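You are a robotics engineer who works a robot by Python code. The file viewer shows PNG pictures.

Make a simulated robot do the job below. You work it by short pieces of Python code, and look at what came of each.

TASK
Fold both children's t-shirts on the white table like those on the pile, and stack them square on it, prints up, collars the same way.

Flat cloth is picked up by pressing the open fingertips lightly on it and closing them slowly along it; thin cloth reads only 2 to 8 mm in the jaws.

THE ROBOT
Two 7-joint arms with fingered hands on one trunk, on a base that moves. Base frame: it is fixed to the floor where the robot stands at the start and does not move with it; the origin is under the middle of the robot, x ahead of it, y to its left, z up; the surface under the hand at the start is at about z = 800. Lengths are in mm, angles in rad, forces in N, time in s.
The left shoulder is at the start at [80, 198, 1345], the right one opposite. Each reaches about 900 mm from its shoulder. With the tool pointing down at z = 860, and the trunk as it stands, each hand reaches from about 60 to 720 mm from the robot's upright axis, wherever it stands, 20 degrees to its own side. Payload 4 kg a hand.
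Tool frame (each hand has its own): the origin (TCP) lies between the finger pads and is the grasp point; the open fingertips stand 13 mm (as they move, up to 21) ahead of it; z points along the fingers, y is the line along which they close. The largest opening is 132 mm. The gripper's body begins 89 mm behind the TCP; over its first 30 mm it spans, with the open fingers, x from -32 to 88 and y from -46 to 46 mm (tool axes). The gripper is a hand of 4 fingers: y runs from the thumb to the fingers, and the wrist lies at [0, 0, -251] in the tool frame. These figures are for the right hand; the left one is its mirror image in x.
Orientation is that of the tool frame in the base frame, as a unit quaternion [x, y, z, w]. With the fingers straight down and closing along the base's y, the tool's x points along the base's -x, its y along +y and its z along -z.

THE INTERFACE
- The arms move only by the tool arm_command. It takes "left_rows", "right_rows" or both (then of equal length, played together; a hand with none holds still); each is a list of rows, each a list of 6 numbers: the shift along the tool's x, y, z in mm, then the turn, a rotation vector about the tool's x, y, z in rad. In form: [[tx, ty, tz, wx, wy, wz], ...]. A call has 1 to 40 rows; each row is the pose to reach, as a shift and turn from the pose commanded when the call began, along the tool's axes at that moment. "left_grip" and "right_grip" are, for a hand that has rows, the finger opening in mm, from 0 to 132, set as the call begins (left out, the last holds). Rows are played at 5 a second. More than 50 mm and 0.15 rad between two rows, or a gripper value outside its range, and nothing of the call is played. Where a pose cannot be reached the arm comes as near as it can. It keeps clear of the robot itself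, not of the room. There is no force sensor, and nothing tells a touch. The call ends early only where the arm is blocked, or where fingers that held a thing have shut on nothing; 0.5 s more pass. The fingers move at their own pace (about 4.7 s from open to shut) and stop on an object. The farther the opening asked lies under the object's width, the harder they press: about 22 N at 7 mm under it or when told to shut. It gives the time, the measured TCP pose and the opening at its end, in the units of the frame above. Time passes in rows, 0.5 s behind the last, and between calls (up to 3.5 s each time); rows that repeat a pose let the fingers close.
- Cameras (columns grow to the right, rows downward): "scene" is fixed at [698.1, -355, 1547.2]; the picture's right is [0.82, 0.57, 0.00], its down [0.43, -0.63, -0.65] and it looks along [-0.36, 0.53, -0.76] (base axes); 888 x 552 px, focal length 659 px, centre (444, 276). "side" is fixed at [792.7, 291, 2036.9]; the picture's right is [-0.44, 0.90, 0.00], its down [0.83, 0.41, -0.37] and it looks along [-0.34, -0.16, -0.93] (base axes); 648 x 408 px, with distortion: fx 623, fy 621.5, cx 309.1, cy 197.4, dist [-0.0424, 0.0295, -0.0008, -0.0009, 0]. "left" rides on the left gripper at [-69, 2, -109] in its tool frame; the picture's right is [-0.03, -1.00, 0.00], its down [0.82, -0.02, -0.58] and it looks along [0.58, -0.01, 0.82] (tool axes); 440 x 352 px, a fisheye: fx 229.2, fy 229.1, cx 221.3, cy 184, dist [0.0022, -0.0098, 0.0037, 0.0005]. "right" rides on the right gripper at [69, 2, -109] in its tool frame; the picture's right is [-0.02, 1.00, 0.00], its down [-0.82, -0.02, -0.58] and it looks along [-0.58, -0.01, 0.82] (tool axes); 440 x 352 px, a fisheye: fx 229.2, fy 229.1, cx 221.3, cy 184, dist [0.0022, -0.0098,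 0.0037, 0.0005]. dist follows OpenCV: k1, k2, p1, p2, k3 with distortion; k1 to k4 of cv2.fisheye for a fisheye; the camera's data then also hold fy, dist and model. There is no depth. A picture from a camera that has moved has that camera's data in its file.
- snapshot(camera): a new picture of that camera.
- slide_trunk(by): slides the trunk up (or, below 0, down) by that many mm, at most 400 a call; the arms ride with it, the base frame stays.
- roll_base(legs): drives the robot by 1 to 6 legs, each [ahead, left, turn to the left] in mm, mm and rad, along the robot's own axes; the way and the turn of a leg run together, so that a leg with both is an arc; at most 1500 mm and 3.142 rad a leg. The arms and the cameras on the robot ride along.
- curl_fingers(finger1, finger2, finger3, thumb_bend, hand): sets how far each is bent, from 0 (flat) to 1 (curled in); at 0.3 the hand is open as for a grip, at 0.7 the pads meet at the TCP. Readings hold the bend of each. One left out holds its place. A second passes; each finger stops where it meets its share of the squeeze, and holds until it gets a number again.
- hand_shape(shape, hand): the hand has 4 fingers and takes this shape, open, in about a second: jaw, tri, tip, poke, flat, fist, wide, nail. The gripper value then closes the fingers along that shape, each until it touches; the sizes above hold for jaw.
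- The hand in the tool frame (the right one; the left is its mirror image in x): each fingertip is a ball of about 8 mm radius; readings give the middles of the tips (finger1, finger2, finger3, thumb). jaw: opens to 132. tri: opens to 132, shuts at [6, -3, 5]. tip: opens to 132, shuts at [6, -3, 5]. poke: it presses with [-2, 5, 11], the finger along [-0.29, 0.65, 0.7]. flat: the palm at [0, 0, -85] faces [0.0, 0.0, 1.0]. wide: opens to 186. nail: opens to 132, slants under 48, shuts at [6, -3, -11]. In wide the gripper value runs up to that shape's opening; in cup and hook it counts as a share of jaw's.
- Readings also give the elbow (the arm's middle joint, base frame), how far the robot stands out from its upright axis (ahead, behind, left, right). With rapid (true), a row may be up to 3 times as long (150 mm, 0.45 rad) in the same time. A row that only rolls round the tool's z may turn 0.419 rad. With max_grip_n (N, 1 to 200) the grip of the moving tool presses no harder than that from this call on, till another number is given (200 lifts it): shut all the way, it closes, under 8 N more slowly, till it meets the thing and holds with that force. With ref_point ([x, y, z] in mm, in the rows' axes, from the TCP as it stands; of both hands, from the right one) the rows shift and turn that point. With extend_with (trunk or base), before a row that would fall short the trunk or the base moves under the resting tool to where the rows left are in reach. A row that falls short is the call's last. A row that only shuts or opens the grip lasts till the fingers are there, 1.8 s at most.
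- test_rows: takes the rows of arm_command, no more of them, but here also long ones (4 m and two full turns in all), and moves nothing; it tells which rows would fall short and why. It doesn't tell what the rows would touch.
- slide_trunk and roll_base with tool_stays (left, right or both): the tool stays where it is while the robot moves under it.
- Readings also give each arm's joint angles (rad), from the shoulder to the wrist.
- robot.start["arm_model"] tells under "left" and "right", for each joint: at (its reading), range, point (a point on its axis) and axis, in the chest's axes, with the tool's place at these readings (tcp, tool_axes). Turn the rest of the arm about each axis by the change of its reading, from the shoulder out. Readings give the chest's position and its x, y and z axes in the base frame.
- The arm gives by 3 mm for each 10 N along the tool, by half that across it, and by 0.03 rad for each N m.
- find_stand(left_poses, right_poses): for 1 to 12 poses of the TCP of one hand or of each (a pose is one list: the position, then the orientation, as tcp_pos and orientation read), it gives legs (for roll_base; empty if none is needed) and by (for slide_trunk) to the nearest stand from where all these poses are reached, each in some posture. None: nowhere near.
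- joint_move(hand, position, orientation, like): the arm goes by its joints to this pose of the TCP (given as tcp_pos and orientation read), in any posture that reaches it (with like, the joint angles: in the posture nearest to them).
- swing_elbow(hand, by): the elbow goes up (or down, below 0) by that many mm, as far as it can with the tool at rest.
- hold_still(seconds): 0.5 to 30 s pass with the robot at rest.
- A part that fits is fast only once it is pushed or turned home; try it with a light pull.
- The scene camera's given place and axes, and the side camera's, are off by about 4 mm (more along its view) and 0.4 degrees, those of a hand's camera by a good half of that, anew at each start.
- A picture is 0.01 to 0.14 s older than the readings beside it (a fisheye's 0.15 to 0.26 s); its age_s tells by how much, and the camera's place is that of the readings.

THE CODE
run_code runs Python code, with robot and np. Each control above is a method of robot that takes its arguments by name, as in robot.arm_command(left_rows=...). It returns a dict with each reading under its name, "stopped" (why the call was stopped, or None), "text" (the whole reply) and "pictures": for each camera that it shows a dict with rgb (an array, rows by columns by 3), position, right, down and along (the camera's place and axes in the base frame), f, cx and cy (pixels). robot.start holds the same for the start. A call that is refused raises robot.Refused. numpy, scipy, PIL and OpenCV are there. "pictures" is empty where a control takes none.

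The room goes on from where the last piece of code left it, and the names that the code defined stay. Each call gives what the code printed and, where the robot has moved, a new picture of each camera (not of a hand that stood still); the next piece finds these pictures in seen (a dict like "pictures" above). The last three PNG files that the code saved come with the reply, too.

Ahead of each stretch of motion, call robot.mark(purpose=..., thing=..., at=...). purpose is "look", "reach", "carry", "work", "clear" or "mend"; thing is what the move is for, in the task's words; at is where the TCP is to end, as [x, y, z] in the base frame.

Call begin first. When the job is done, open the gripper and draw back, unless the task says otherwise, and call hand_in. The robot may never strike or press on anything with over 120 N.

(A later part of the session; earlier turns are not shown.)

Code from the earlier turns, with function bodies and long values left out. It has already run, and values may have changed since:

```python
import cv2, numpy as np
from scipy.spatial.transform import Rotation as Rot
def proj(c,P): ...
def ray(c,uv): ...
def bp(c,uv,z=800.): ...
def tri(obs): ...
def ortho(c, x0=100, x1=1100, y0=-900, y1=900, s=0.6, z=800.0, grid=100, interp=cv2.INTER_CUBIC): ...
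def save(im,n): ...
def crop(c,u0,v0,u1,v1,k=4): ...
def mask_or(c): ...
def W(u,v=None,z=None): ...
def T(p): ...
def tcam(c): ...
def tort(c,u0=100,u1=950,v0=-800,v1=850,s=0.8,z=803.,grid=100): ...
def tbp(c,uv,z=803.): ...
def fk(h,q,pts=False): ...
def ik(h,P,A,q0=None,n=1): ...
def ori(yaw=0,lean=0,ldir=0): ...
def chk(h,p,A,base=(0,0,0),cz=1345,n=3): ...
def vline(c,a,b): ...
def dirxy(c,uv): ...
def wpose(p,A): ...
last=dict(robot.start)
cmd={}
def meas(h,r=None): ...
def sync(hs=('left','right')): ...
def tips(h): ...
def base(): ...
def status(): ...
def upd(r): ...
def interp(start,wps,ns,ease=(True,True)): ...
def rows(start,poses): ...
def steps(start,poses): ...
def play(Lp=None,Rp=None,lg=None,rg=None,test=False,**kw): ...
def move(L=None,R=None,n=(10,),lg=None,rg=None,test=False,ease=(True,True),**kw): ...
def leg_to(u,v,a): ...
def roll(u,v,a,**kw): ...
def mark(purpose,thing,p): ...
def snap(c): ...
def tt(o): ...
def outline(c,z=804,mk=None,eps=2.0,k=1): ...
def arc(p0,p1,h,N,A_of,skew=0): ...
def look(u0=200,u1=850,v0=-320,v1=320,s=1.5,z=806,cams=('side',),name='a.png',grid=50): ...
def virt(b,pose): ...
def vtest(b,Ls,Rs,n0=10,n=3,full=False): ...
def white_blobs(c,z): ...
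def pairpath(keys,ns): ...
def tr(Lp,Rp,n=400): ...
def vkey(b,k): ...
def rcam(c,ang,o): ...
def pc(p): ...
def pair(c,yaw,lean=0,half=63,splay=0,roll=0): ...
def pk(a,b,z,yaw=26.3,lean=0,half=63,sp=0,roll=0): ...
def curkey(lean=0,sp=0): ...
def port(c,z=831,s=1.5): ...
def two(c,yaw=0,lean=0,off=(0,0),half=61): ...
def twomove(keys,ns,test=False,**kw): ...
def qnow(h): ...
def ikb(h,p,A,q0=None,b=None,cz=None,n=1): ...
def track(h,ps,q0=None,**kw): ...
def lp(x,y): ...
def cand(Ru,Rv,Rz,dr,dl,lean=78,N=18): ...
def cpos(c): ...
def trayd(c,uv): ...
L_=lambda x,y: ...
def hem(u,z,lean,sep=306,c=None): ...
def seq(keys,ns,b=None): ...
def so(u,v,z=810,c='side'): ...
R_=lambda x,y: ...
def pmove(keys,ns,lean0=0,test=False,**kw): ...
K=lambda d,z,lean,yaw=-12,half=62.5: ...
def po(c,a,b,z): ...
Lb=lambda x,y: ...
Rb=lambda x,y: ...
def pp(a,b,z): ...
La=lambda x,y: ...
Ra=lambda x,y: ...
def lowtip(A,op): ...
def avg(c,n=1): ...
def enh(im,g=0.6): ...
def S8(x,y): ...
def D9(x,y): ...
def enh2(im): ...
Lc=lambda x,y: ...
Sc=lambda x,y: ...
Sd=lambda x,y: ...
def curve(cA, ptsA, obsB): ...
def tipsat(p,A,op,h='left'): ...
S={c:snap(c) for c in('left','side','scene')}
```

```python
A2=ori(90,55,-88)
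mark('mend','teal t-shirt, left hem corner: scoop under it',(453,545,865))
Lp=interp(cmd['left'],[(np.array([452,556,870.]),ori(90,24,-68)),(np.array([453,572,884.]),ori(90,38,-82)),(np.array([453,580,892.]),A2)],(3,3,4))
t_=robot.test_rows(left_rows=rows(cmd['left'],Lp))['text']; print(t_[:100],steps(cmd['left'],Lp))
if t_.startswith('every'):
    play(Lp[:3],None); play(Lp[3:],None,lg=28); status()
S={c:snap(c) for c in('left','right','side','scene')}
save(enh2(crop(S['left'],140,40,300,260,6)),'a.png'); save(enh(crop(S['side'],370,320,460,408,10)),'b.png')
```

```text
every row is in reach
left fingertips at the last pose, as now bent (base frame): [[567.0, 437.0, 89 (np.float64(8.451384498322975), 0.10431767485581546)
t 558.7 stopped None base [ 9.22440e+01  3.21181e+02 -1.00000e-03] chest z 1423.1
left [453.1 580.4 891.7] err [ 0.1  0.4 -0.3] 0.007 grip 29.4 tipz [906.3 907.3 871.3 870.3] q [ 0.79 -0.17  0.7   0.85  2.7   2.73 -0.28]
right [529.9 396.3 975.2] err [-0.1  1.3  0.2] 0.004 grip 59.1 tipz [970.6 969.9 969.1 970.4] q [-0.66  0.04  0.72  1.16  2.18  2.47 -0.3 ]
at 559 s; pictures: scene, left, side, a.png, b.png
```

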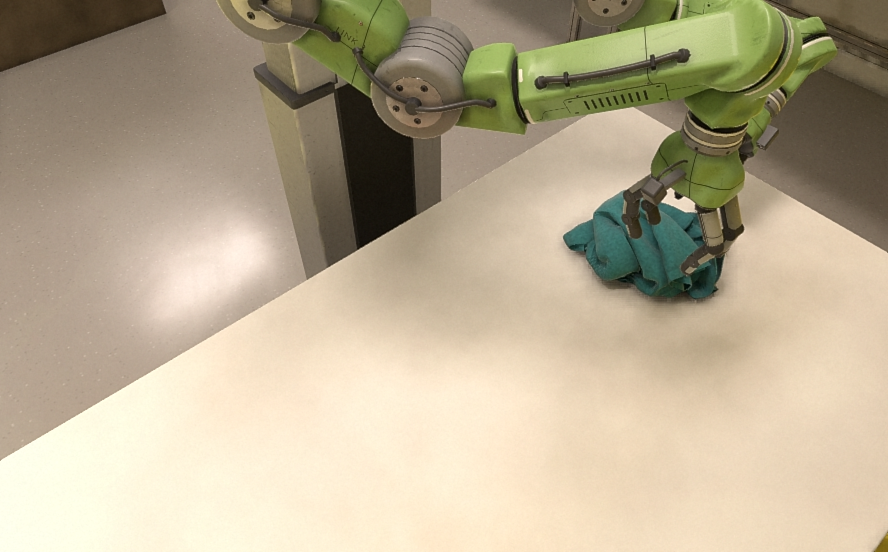

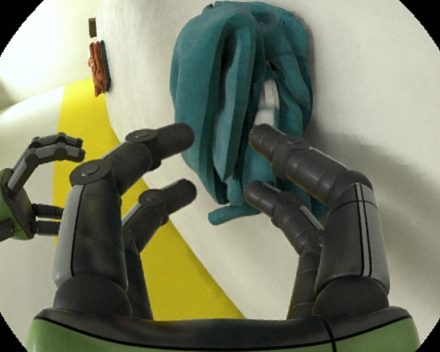

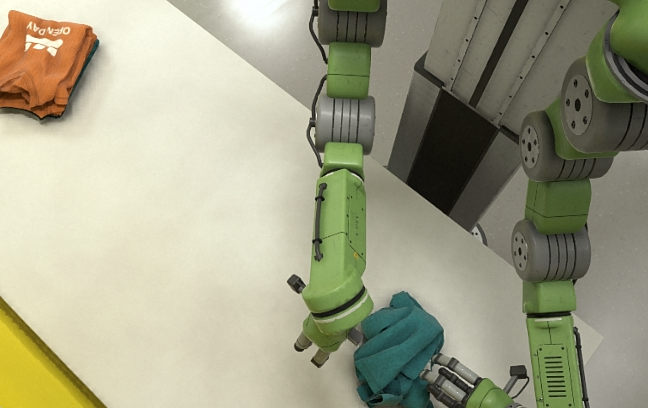

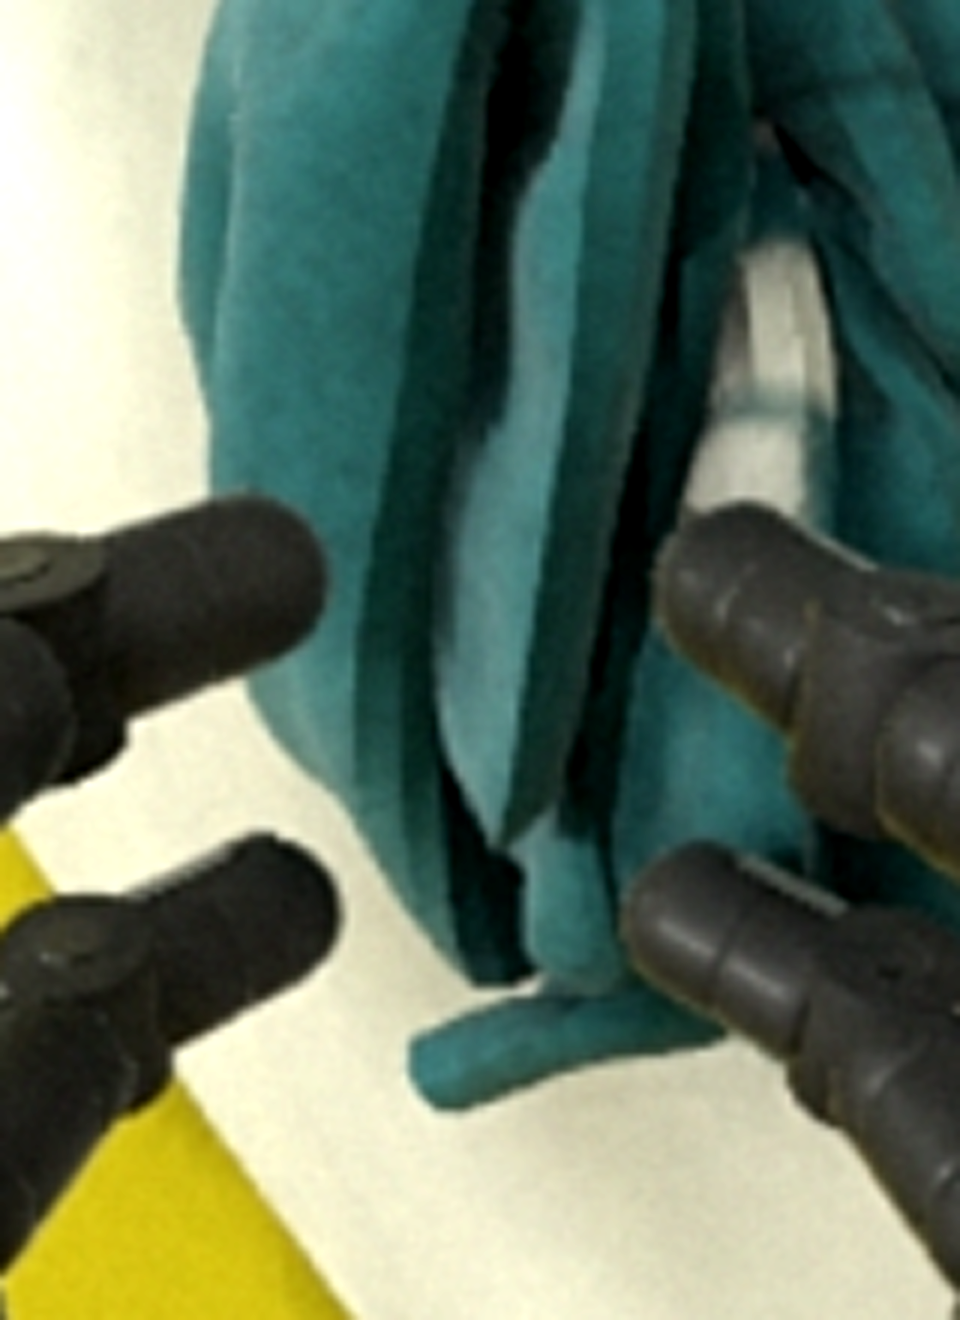

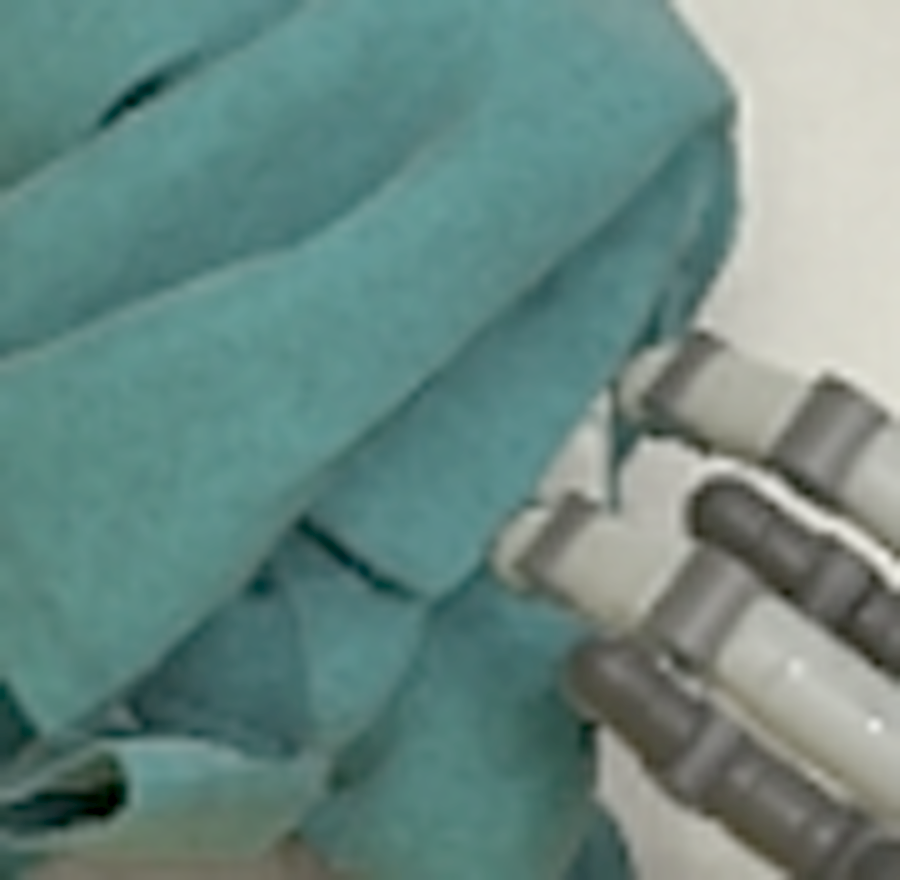

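```python
Lc=lambda x,y:(S['left'],(140+(x+.5)/6-.5,40+(y+.5)/6-.5))
Sd=lambda x,y:(S['side'],(370+(x+.5)/10-.5,320+(y+.5)/10-.5))
print('corner',tt([Lc(498,848),Sd(428,598)]))
seam=[Sd(428,598),Sd(490,540),Sd(545,465),Sd(610,380),Sd(690,230)]
for x,y in((520,720),(535,600),(555,450),(575,300)): print('seam',curve(S['side'],seam,Lc(x,y)))
for x,y in((565,780),(600,650),(630,480),(655,300)): print('lower edge if flush',curve(S['side'],seam,Lc(x,y)))
for x,y in((610,830),(630,680),(690,480),(720,300)): print('ridge edge if flush',curve(S['side'],seam,Lc(x,y)))
top=[Sd(60,730),Sd(300,500),Sd(480,320),Sd(700,115)]
for x,y in((355,780),(370,550),(410,300)): print('top flap edge',curve(S['side'],top,Lc(x,y)))
print(cpos(S['left']),tips('left').round())
```

```text
corner (array([482.3, 552.7, 870.2]), [array([-0.1, -0.3]), array([0. , 0.1])])
seam [array([463., 555., 869.])]
seam [array([448., 554., 867.]), array([448., 554., 867.])]
seam [array([430., 554., 865.]), array([430., 555., 865.])]
seam [array([414., 552., 861.])]
lower edge if flush [array([475., 554., 861.])]
lower edge if flush [array([457., 555., 857.])]
lower edge if flush [array([435., 555., 854.])]
lower edge if flush [array([415., 553., 851.])]
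ridge edge if flush []
ridge edge if flush [array([462., 556., 853.]), array([462., 556., 853.])]
ridge edge if flush [array([437., 556., 845.])]
ridge edge if flush [array([415., 554., 842.])]
top flap edge [array([487., 524., 874.]), array([486., 524., 874.])]
top flap edge [array([450., 528., 873.])]
top flap edge [array([417., 532., 869.])]
[378.99488593 667.0911905  952.2       ] [[435. 563. 906.]
 [471. 564. 907.]
 [471. 589. 871.]
 [436. 588. 870.]]
at 559 s; pictures: none, as the robot has not moved
```

```python
A3=ori(90,49,-88)
for sg in(1,-1):
    At=A3@Rot.from_euler('z',sg*7,degrees=True).as_matrix(); tp=tipsat(np.zeros(3),At,28)
    lo=tp[np.argsort(tp[:,2])[:2]]; lo=lo[np.argsort(lo[:,0])]
    if lo[0,2]<lo[1,2]-2: A4=At; off=lo.mean(0); print(sg,lo.round(1))
G=np.array([452.5,542,854.5])-off; pre=np.array([452.5,570,857.])-off
Lp=interp(cmd['left'],[(pre,A4),(G,A4)],(3,5))
t_=robot.test_rows(left_rows=rows(cmd['left'],Lp))['text']; print(t_[:100],steps(cmd['left'],Lp),tipsat(G,A4,28).round())
if t_.startswith('every'):
    play(Lp,None); status()
S={c:snap(c) for c in('left','side')}
save(enh2(crop(S['left'],140,40,300,260,6)),'a.png'); save(enh(crop(S['side'],370,320,460,408,10)),'b.png')
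```

```text
1 [[-14.8  11.8 -21.8]
 [ 20.9   9.4 -17.6]]
every row is in reach
left fingertips at the last pose, as now bent (base frame): [[547.0, 387.0, 88 (np.float64(10.696594198613072), 0.07391148980655514) [[464. 512. 889.]
 [429. 514. 885.]
 [435. 543. 852.]
 [470. 541. 857.]]
t 560.7 stopped None base [ 9.22440e+01  3.21181e+02 -1.00000e-03] chest z 1420.2
left [449.5 531.9 873.9] err [ 0.   0.5 -0.3] 0.006 grip 29.4 tipz [884.8 889.  856.3 852.1] q [ 0.66 -0.31  0.64  1.12  2.88  2.5  -0.1 ]
right [529.8 396.1 975.2] err [-0.2  1.1  0.2] 0.003 grip 59.1 tipz [970.6 969.9 969.1 970.4] q [-0.66  0.04  0.73  1.16  2.17  2.48 -0.31]
at 561 s; pictures: scene, left, side, a.png, b.png
```

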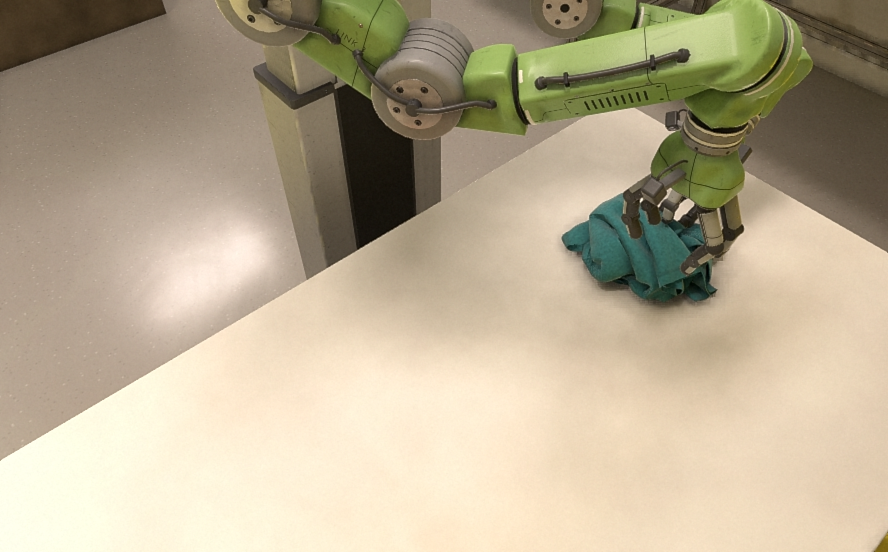

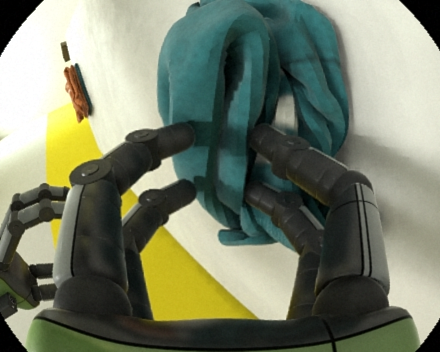

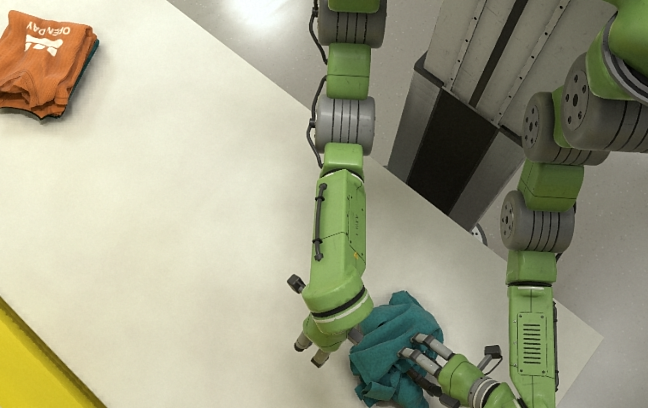

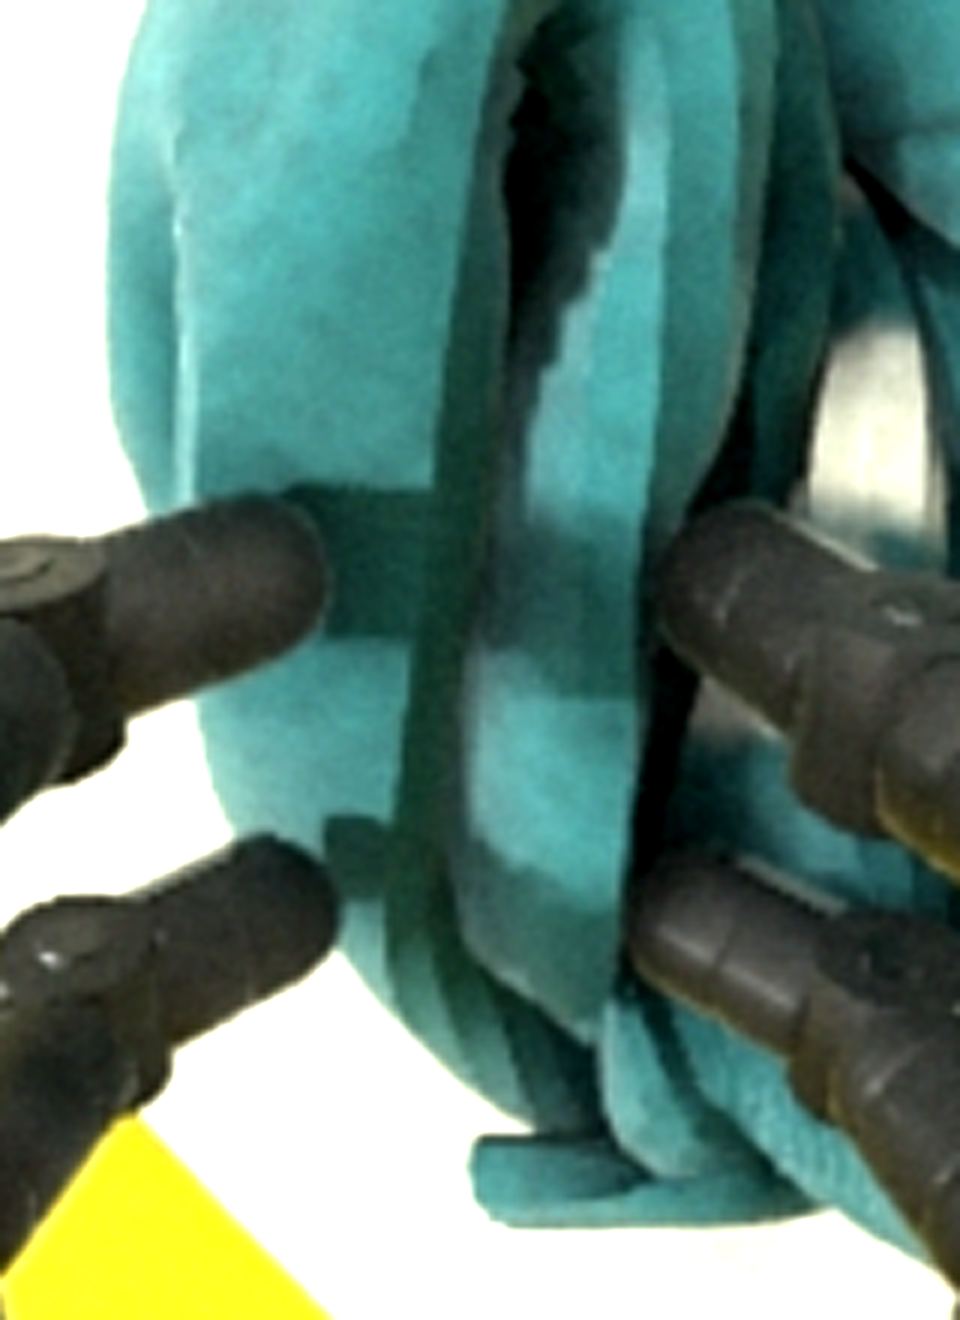

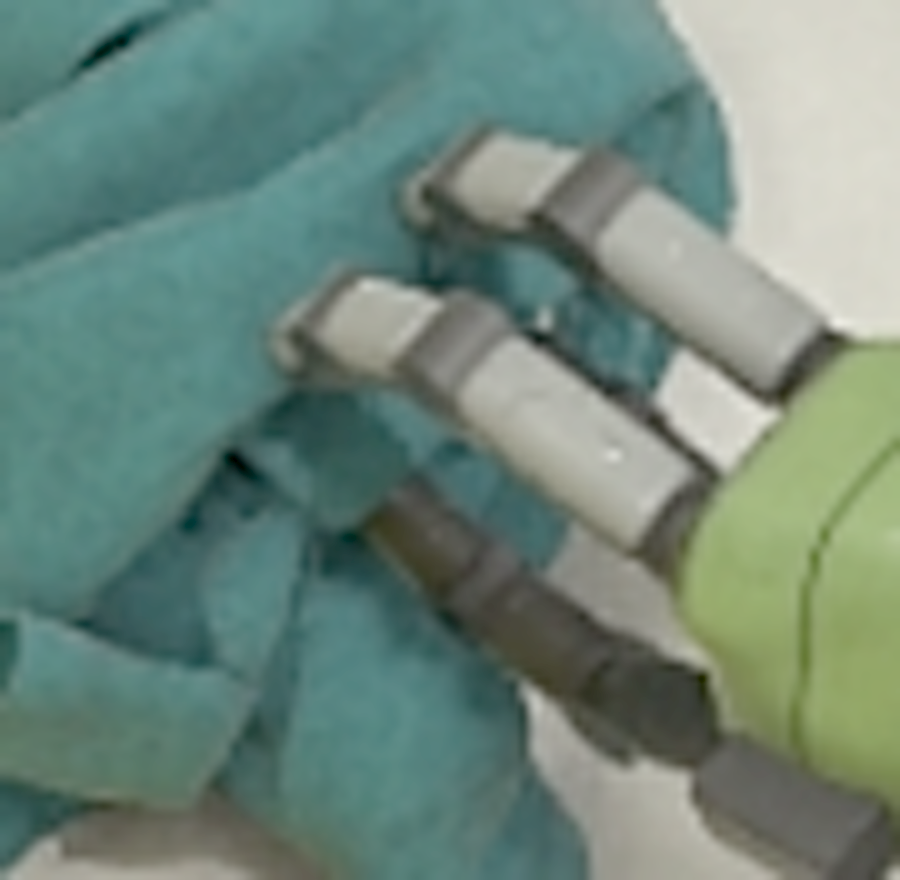

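```python
Lc=lambda x,y:(S['left'],(140+(x+.5)/6-.5,40+(y+.5)/6-.5))
Sd=lambda x,y:(S['side'],(370+(x+.5)/10-.5,320+(y+.5)/10-.5))
print('corner',tt([Lc(592,1045),Sd(335,532)]))
seam=[Sd(335,532),Sd(410,472),Sd(470,410),Sd(560,300)]
p,A_=meas('left')
for x,y in((615,950),(630,830),(640,700),(645,580)):
    for X in curve(S['side'],seam,Lc(x,y)): print('seam',X,((X-p)@A_).round())
top=[Sd(80,615),Sd(230,445),Sd(420,280),Sd(700,90)]
for x,y in((390,900),(410,700),(435,480)):
    for X in curve(S['side'],top,Lc(x,y)): print('top flap edge',X,((X-p)@A_).round())
print(tips('left').round())
im=enh(crop(S['side'],370,320,460,408,10)).copy()
for q in tips('left'):
    uv=np.ravel(proj(S['side'],W(q))); cv2.circle(im,(int((uv[0]-370+.5)*10),int((uv[1]-320+.5)*10)),42,(255,0,0),2)
save(im,'a.png')
```

```text
corner (array([483.7, 533.5, 865.2]), [array([-1. , -1.2]), array([0.2, 0.6])])
seam [472. 535. 861.] [ 21. -15.   7.]
seam [456. 538. 861.] [  5. -14.   4.]
seam [441. 538. 859.] [-11. -14.   5.]
seam [429. 539. 858.] [-23. -14.   4.]
top flap edge [471. 511. 873.] [23. 10. 17.]
top flap edge [445. 515. 869.] [-4.  8. 16.]
top flap edge [421. 521. 867.] [-28.   6.  12.]
[[429. 515. 885.]
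 [464. 513. 889.]
 [470. 541. 856.]
 [435. 543. 852.]]
at 561 s; pictures: a.png
```

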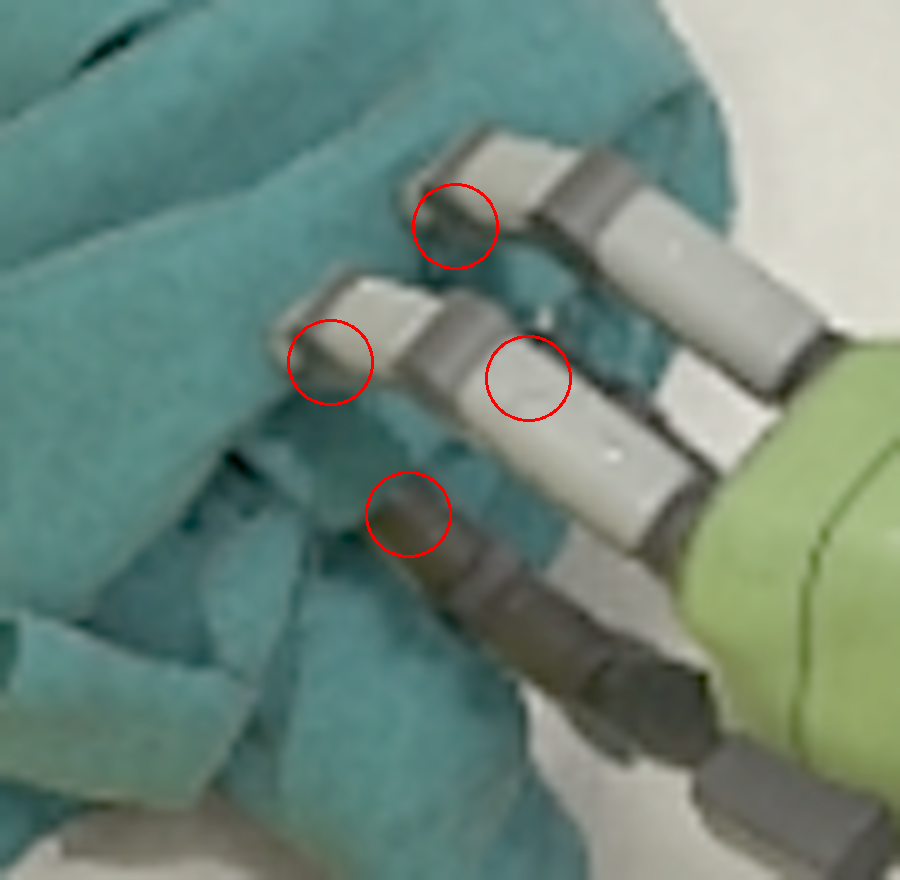

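```python
p=cmd['left'][0].copy()
move(L=[(p+[0,-3,10],A4),(p+[0,-15,14],A4)],n=(3,4)); status()
S={c:snap(c) for c in('left','side')}
save(enh2(crop(S['left'],140,40,300,260,6)),'a.png'); save(enh(crop(S['side'],370,320,460,408,10)),'b.png')
```

```text
t 566.0 stopped None base [ 9.22440e+01  3.21181e+02 -1.00000e-03] chest z 1420.2
left [449.3 517.3 887.9] err [-0.1  0.9 -0.3] 0.006 grip 29.4 tipz [898.8 903.  870.3 866.1] q [ 0.62 -0.35  0.64  1.22  2.88  2.53 -0.06]
right [529.9 396.2 975.2] err [-0.1  1.2  0.2] 0.003 grip 59.1 tipz [970.6 969.9 969.1 970.4] q [-0.66  0.04  0.73  1.16  2.17  2.48 -0.31]
at 566 s; pictures: scene, left, side, a.png, b.png
```

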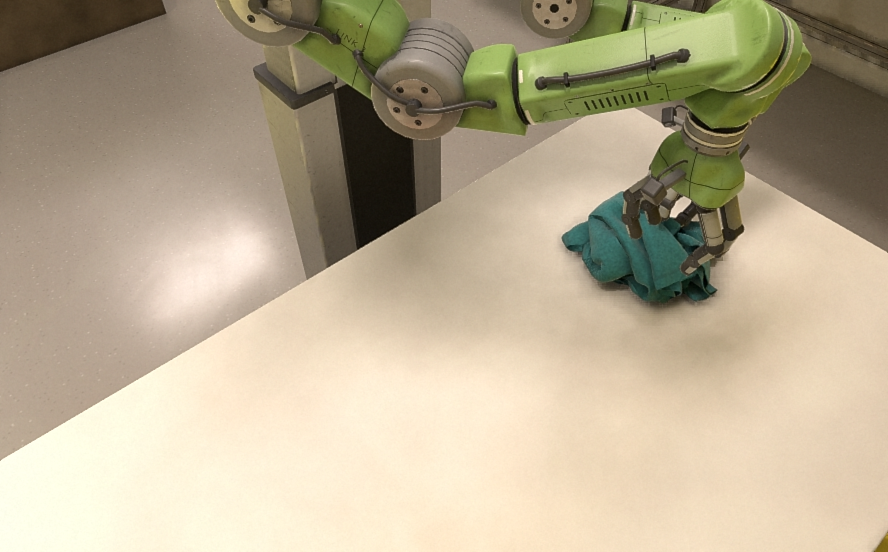

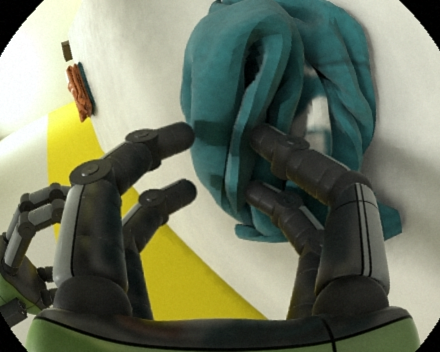

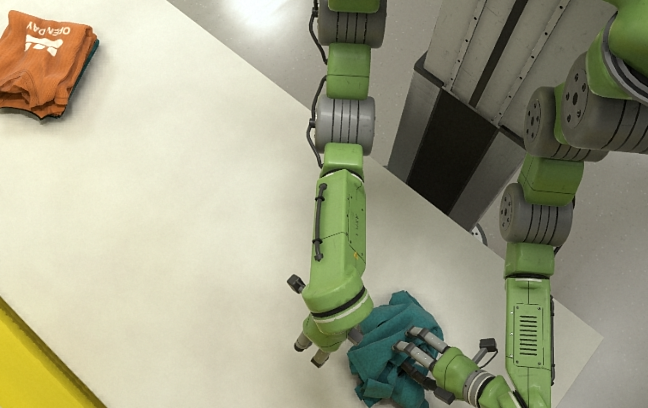

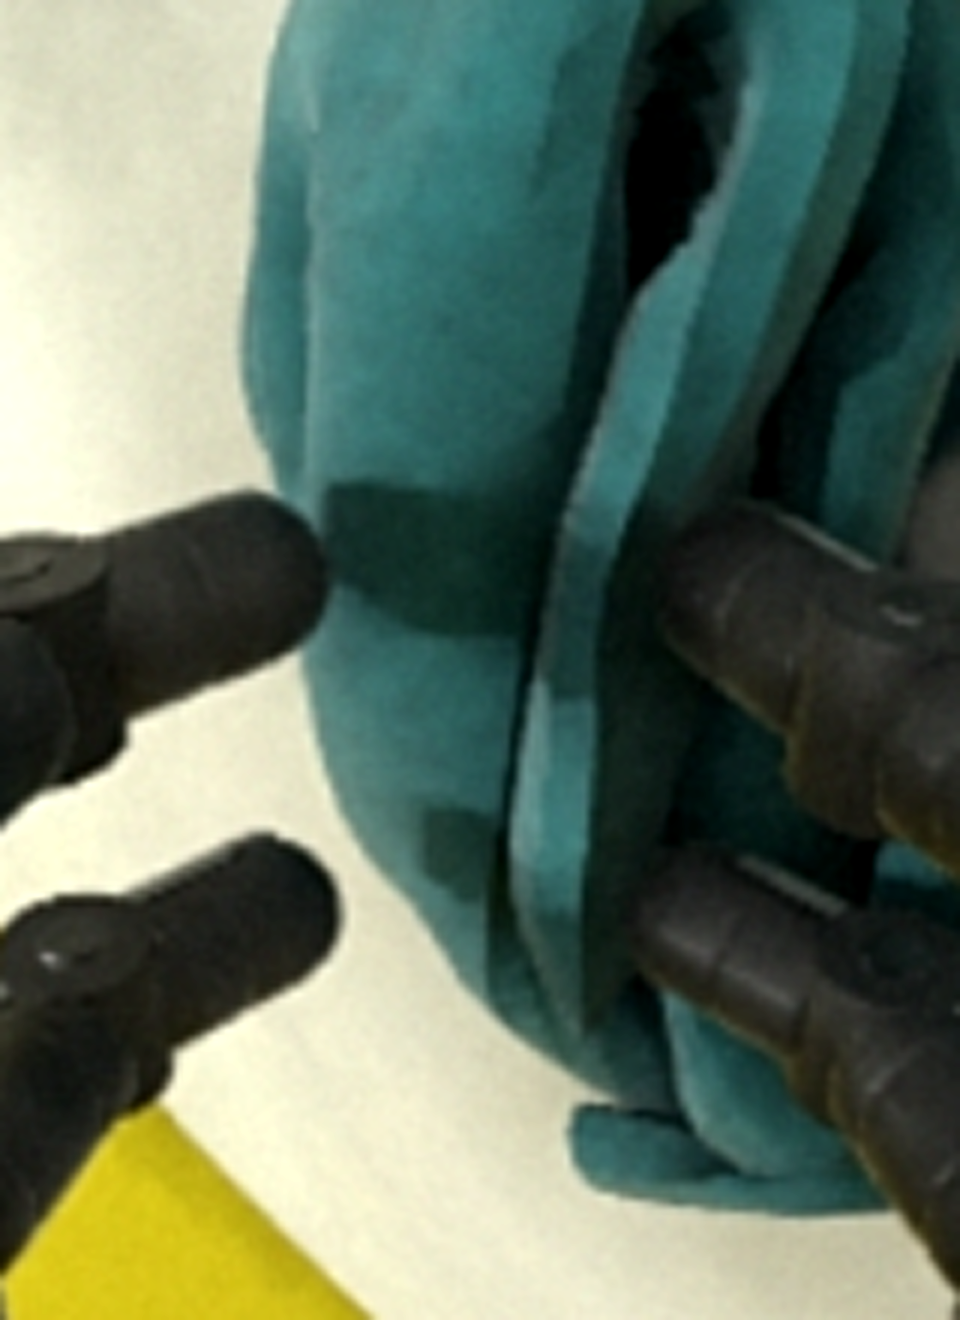

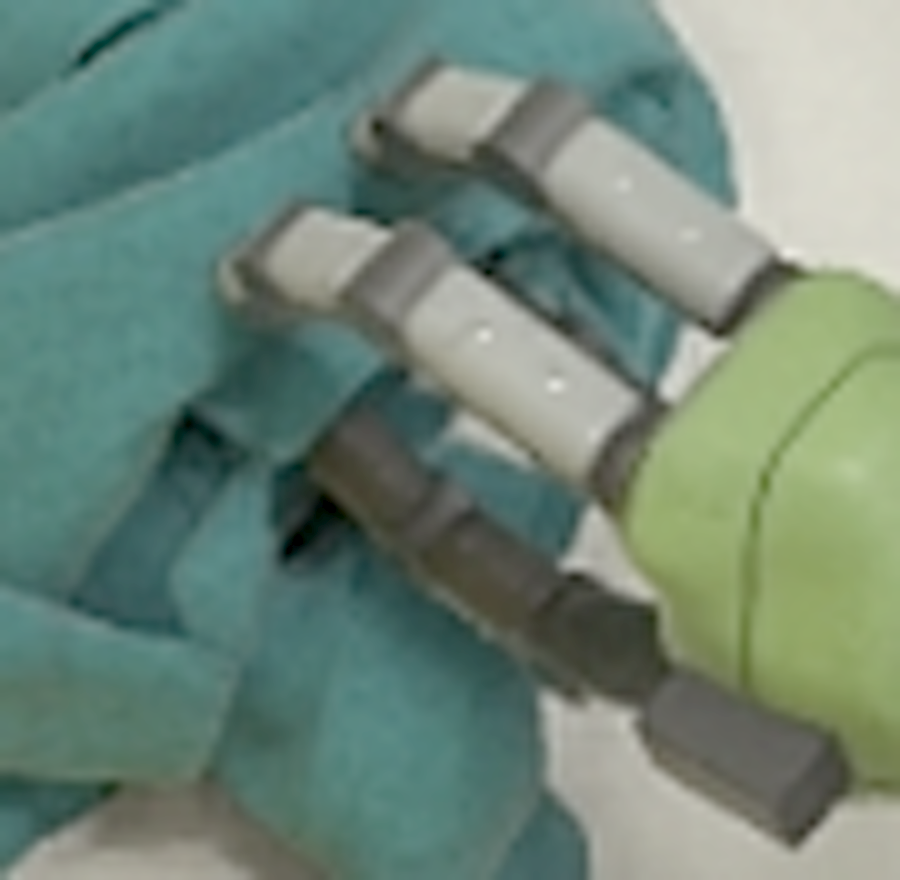

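```python
Lc=lambda x,y:(S['left'],(140+(x+.5)/6-.5,40+(y+.5)/6-.5))
Sd=lambda x,y:(S['side'],(370+(x+.5)/10-.5,320+(y+.5)/10-.5))
p,A_=meas('left')
X,e=tt([Lc(580,1040),Sd(278,462)]); print('corner',X,e,((X-p)@A_).round())
seam=[Sd(278,462),Sd(385,372),Sd(490,255),Sd(560,215)]
for x,y in((585,920),(592,780),(600,620),(640,500)):
    for X in curve(S['side'],seam,Lc(x,y)): print('seam',X,((X-p)@A_).round())
top=[Sd(70,600),Sd(185,410),Sd(240,350),Sd(370,220),Sd(640,70)]
for x,y in((490,950),(500,800),(520,650),(550,450)):
    for X in curve(S['side'],top,Lc(x,y)): print('top flap edge',X,((X-p)@A_).round())
print(tips('left').round())
```

```text
corner [483.2 517.4 879.6] [array([-1. , -1.1]), array([0.2, 0.5])] [ 33. -11.   6.]
seam [466. 520. 879.] [ 15. -11.   4.]
seam [448. 522. 878.] [ -3. -10.   3.]
seam [431. 523. 877.] [-20.  -9.   2.]
seam [420. 526. 874.] [-31. -12.   2.]
top flap edge [485. 498. 875.] [35. -2. 24.]
top flap edge [484. 498. 876.] [34. -1. 23.]
top flap edge [463. 500. 872.] [13. -2. 24.]
top flap edge [445. 502. 869.] [-6. -4. 24.]
top flap edge [421. 508. 867.] [-30.  -6.  20.]
[[429. 500. 899.]
 [464. 498. 903.]
 [470. 527. 870.]
 [435. 528. 866.]]
at 566 s; pictures: none, as the robot has not moved
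```

```python
p=cmd['left'][0].copy(); G=p-7*A4[:,1]+7*A4[:,2]
print(tipsat(G,A4,0).round())
move(L=[(G,A4),(G,A4)],n=(5,3),lg=0); status()
S={c:snap(c) for c in('left','side')}
save(enh2(crop(S['left'],160,80,280,250,7)),'a.png'); print(last['left_fingertips'])
```

```text
[[467. 505. 883.]
 [432. 508. 879.]
 [434. 518. 867.]
 [470. 516. 871.]]
t 568.2 stopped None base [ 9.22440e+01  3.21181e+02 -1.00000e-03] chest z 1420.2
left [450.7 516.6 877.8] err [ 0.1  0.9 -0.6] 0.006 grip 0.0 tipz [879.1 882.7 870.9 867.8] q [ 0.62 -0.24  0.41  1.34  2.87  2.54 -0.05]
right [529.9 396.3 975.2] err [-0.1  1.3  0.2] 0.003 grip 59.1 tipz [970.6 969.9 969.1 970.4] q [-0.66  0.04  0.73  1.16  2.17  2.48 -0.31]
[[-17.4, 10.3, 6.6], [17.9, 10.4, 7.6], [17.5, -5.7, 7.3], [-17.9, -4.1, 7.4]]
at 568 s; pictures: scene, left, side, a.png
```

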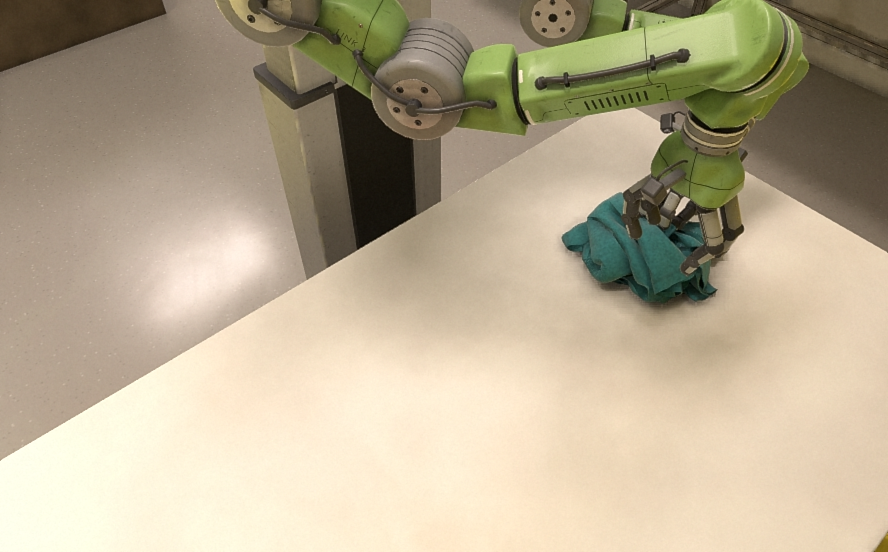

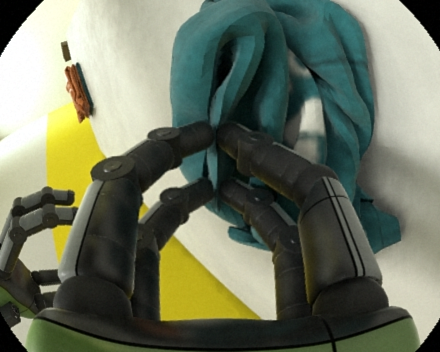

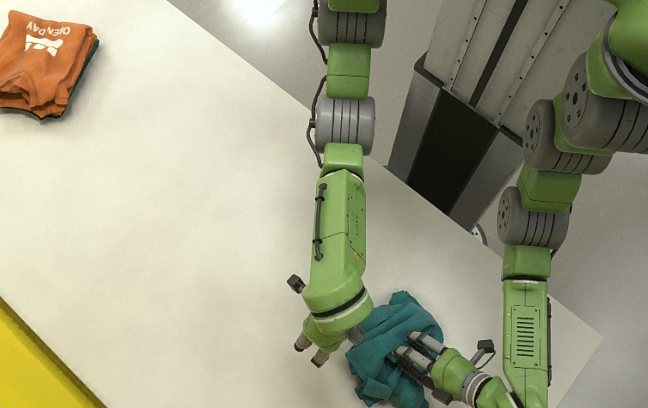

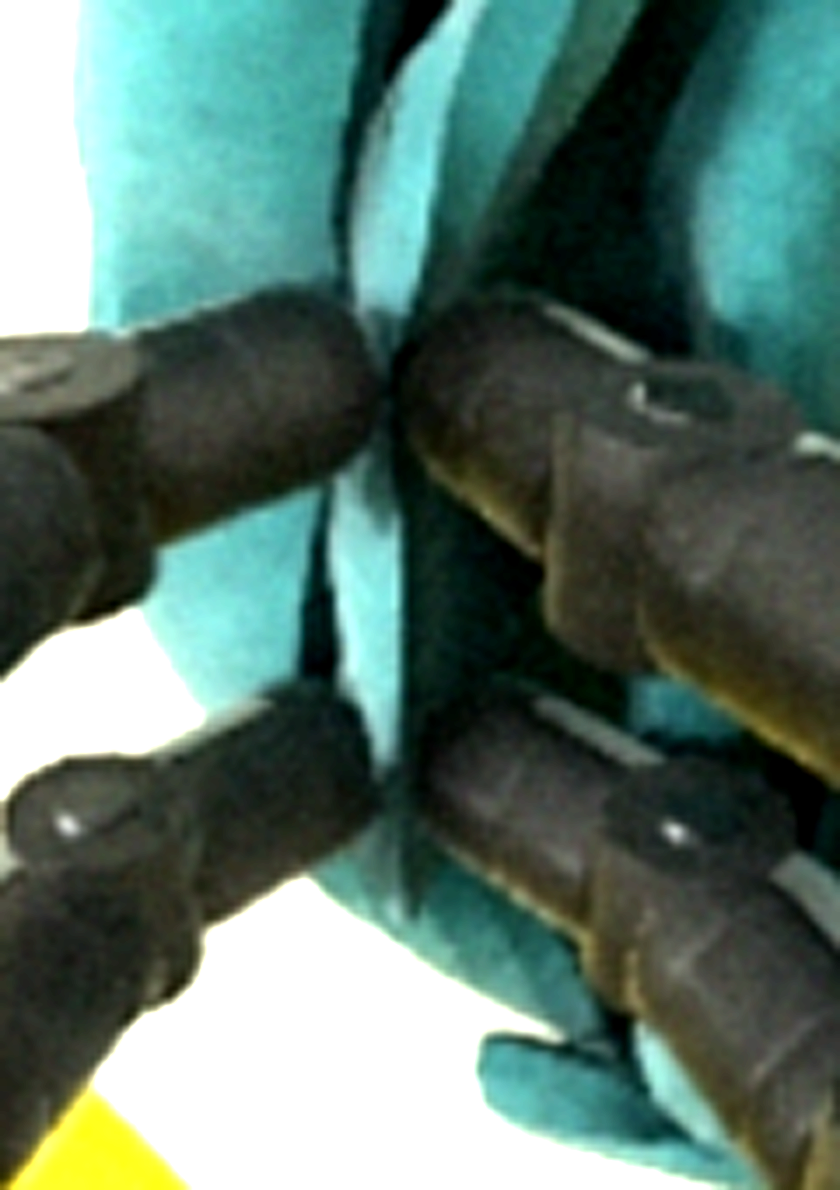

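```python
mark('work','teal t-shirt, lift it by its hem corner',(450,570,935))
p=cmd['left'][0].copy(); A5=ori(90,42,-82)
move(L=[(p+[0,22,16],A4),(p+[0,52,58],A5)],n=(4,5)); status()
S={c:snap(c) for c in('left','side','right','scene')}
save(enh2(crop(S['left'],160,80,280,250,7)),'a.png'); print(last['left_fingertips'])
save(enh(crop(S['side'],370,310,480,408,9)),'b.png'); save(enh(crop(S['right'],160,170,360,320,5)),'c.png')
```

```text
t 570.6 stopped None base [ 9.22440e+01  3.21181e+02 -1.00000e-03] chest z 1420.2
left [450.3 568.  936.1] err [-0.3  0.3 -0.3] 0.002 grip 0.0 tipz [936.4 940.1 928.6 927.5] q [ 0.72 -0.37  0.67  1.42  2.54  2.85 -0.2 ]
right [529.8 396.1 975.3] err [-0.2  1.1  0.3] 0.003 grip 59.1 tipz [970.7 970.  969.2 970.5] q [-0.66  0.04  0.73  1.16  2.17  2.48 -0.31]
[[-17.4, 10.3, 6.6], [18.3, 10.3, 6.1], [17.5, -5.7, 7.3], [-18.7, -3.5, 6.1]]
at 571 s; pictures: scene, left, side, a.png, b.png, c.png
```

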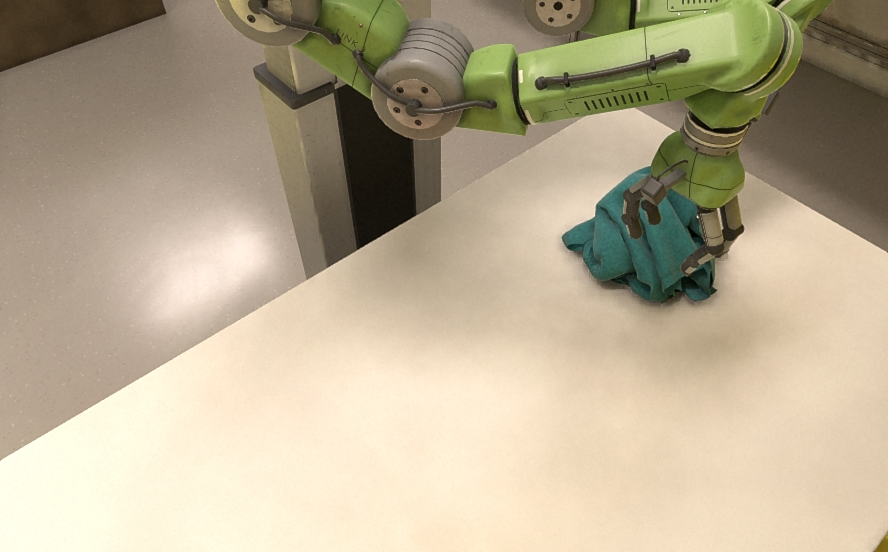

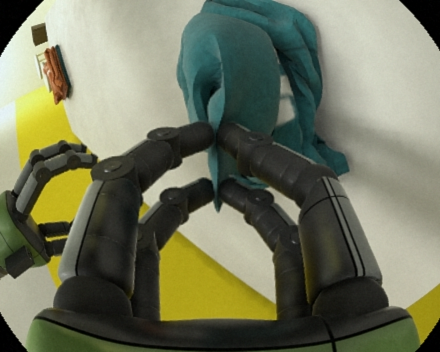

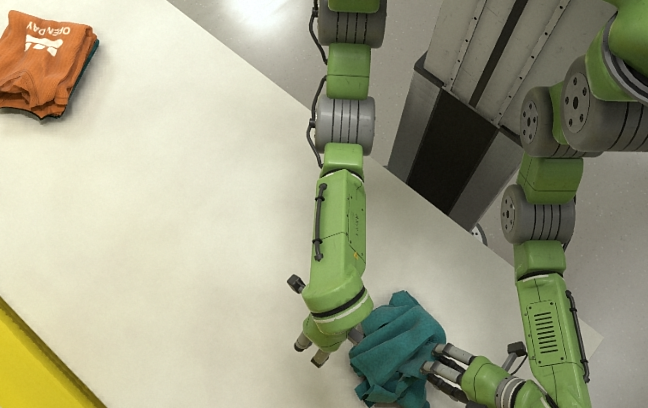

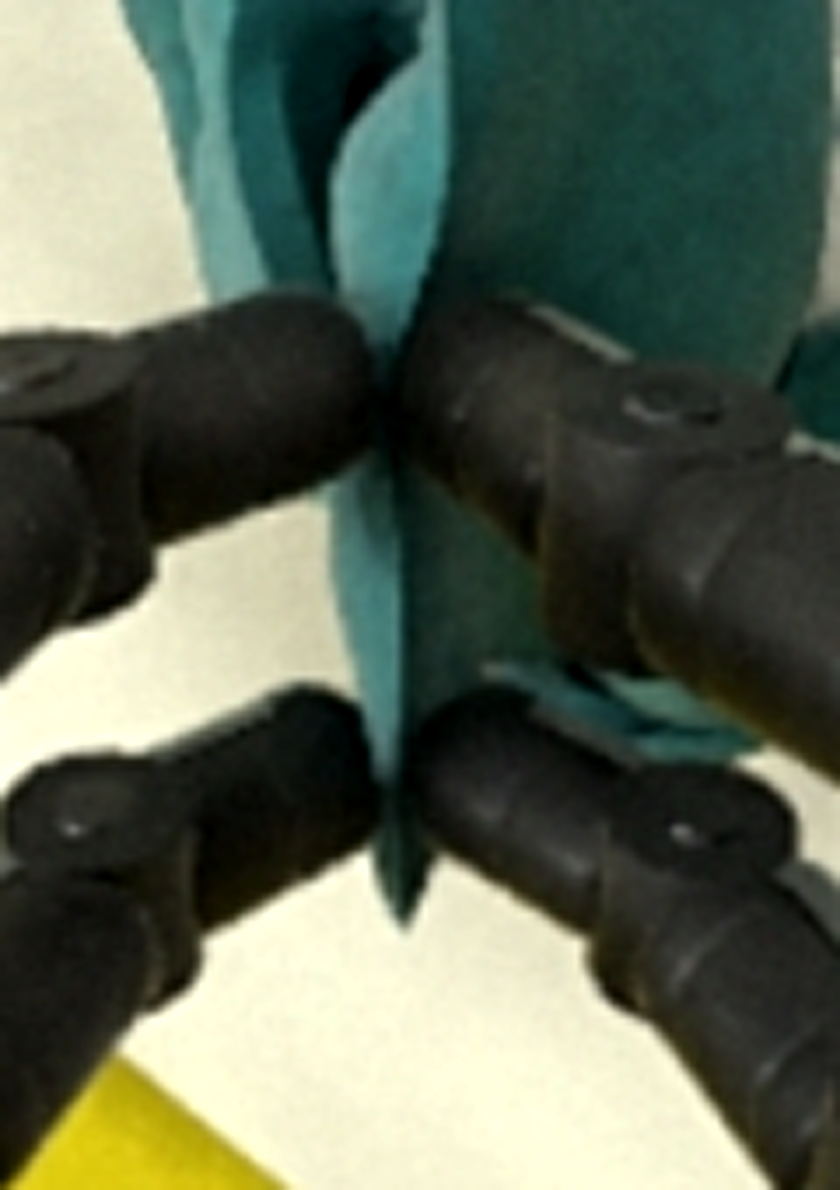

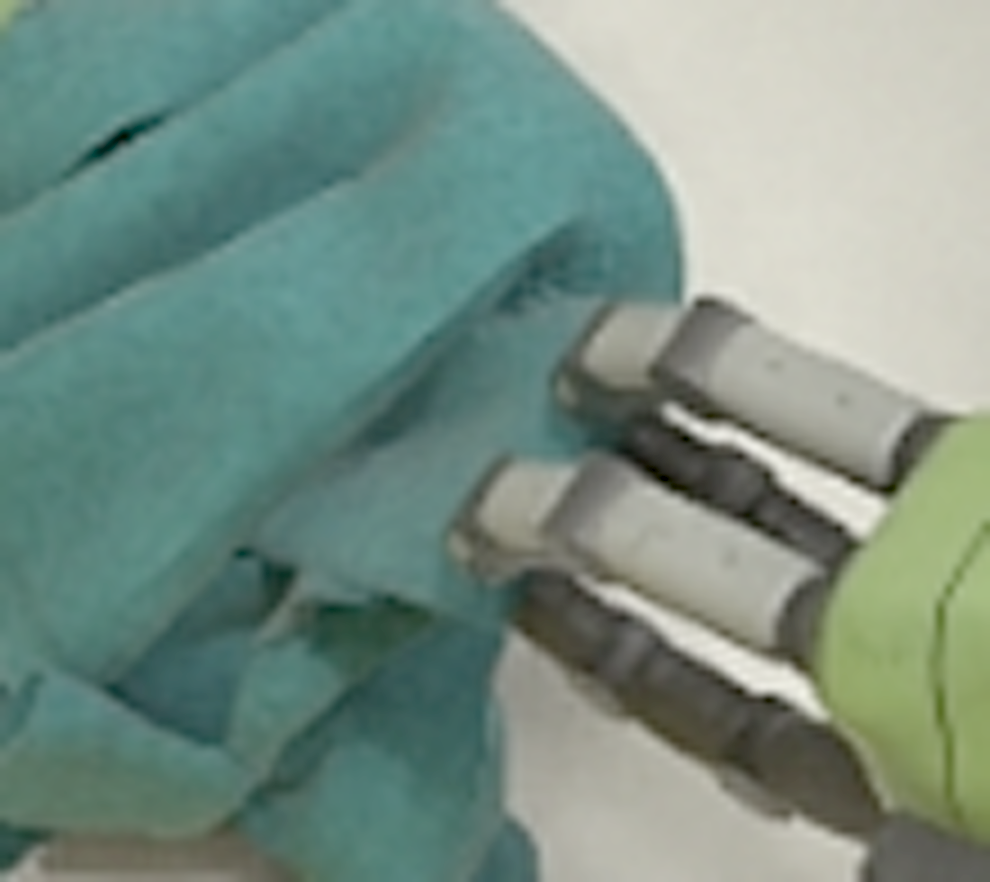

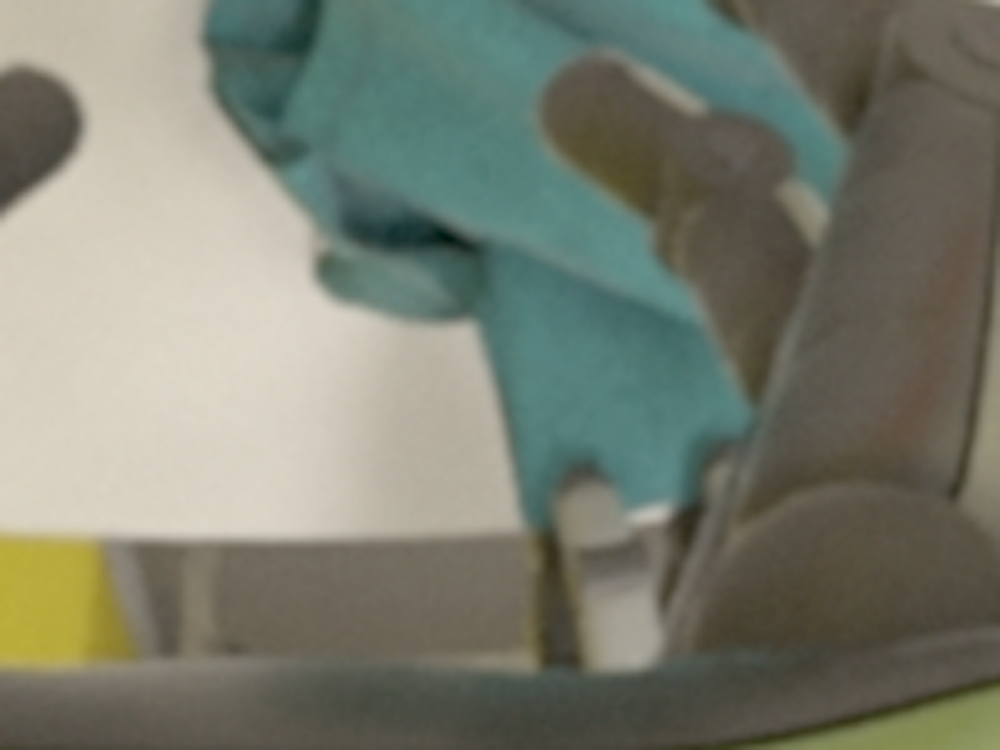

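```python
Lw=[((470,545,1070),ori(80,42,-45)),((490,525,1220),ori(55,48,-8)),((500,520,1330),ori(30,54,10))]
Rw=[((480,290,990),ori(-20,20,15)),((430,230,1000),ori(-42,45,25)),((410,215,1000),ori(-60,62,30))]
ns=(7,8,7)
Lp=interp(cmd['left'],Lw,ns); Rp=interp(cmd['right'],Rw,ns); t_=tr(Lp,Rp); print(t_,steps(cmd['left'],Lp),steps(cmd['right'],Rp))
for h,ps in(('left',Lp),('right',Rp)):
    o=track(h,ps); print(h,[round(x[0],1) for x in o[::3]],o[-1][1].round(2),(fk(h,o[-1][1],True)[2]+[base()[0],base()[1],1420]).round()[3:6].tolist())
```

```text
right hand would fall short: row 15, 16, 17, 18, 19, 20, 21, 22 (row 15: joint 5 at its end (1 is at the shoulder); short by 3.0 mm and 0.035 rad (np.float64(24.043496061140733), 0.11148116949262102) (np.float64(20.77349018032638), 0.08645110637720423)
left [np.float64(0.0), np.float64(0.0), np.float64(0.0), np.float64(0.0), np.float64(0.0), np.float64(0.0), np.float64(0.0), np.float64(0.0)] [-0.26 -0.84  1.5   2.18  1.81  2.48 -0.48] [[178.0, 517.0, 1197.0], [239.0, 501.0, 1280.0], [300.0, 485.0, 1478.0]]
right [np.float64(0.0), np.float64(0.0), np.float64(0.0), np.float64(0.0), np.float64(0.0), np.float64(8.3), np.float64(20.3), np.float64(24.2)] [-0.48 -0.81 -0.36  2.57  2.86  0.37  1.63] [[-61.0, 3.0, 1205.0], [19.0, 44.0, 1153.0], [200.0, 138.0, 1117.0]]
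at 571 s; pictures: scene, side
```

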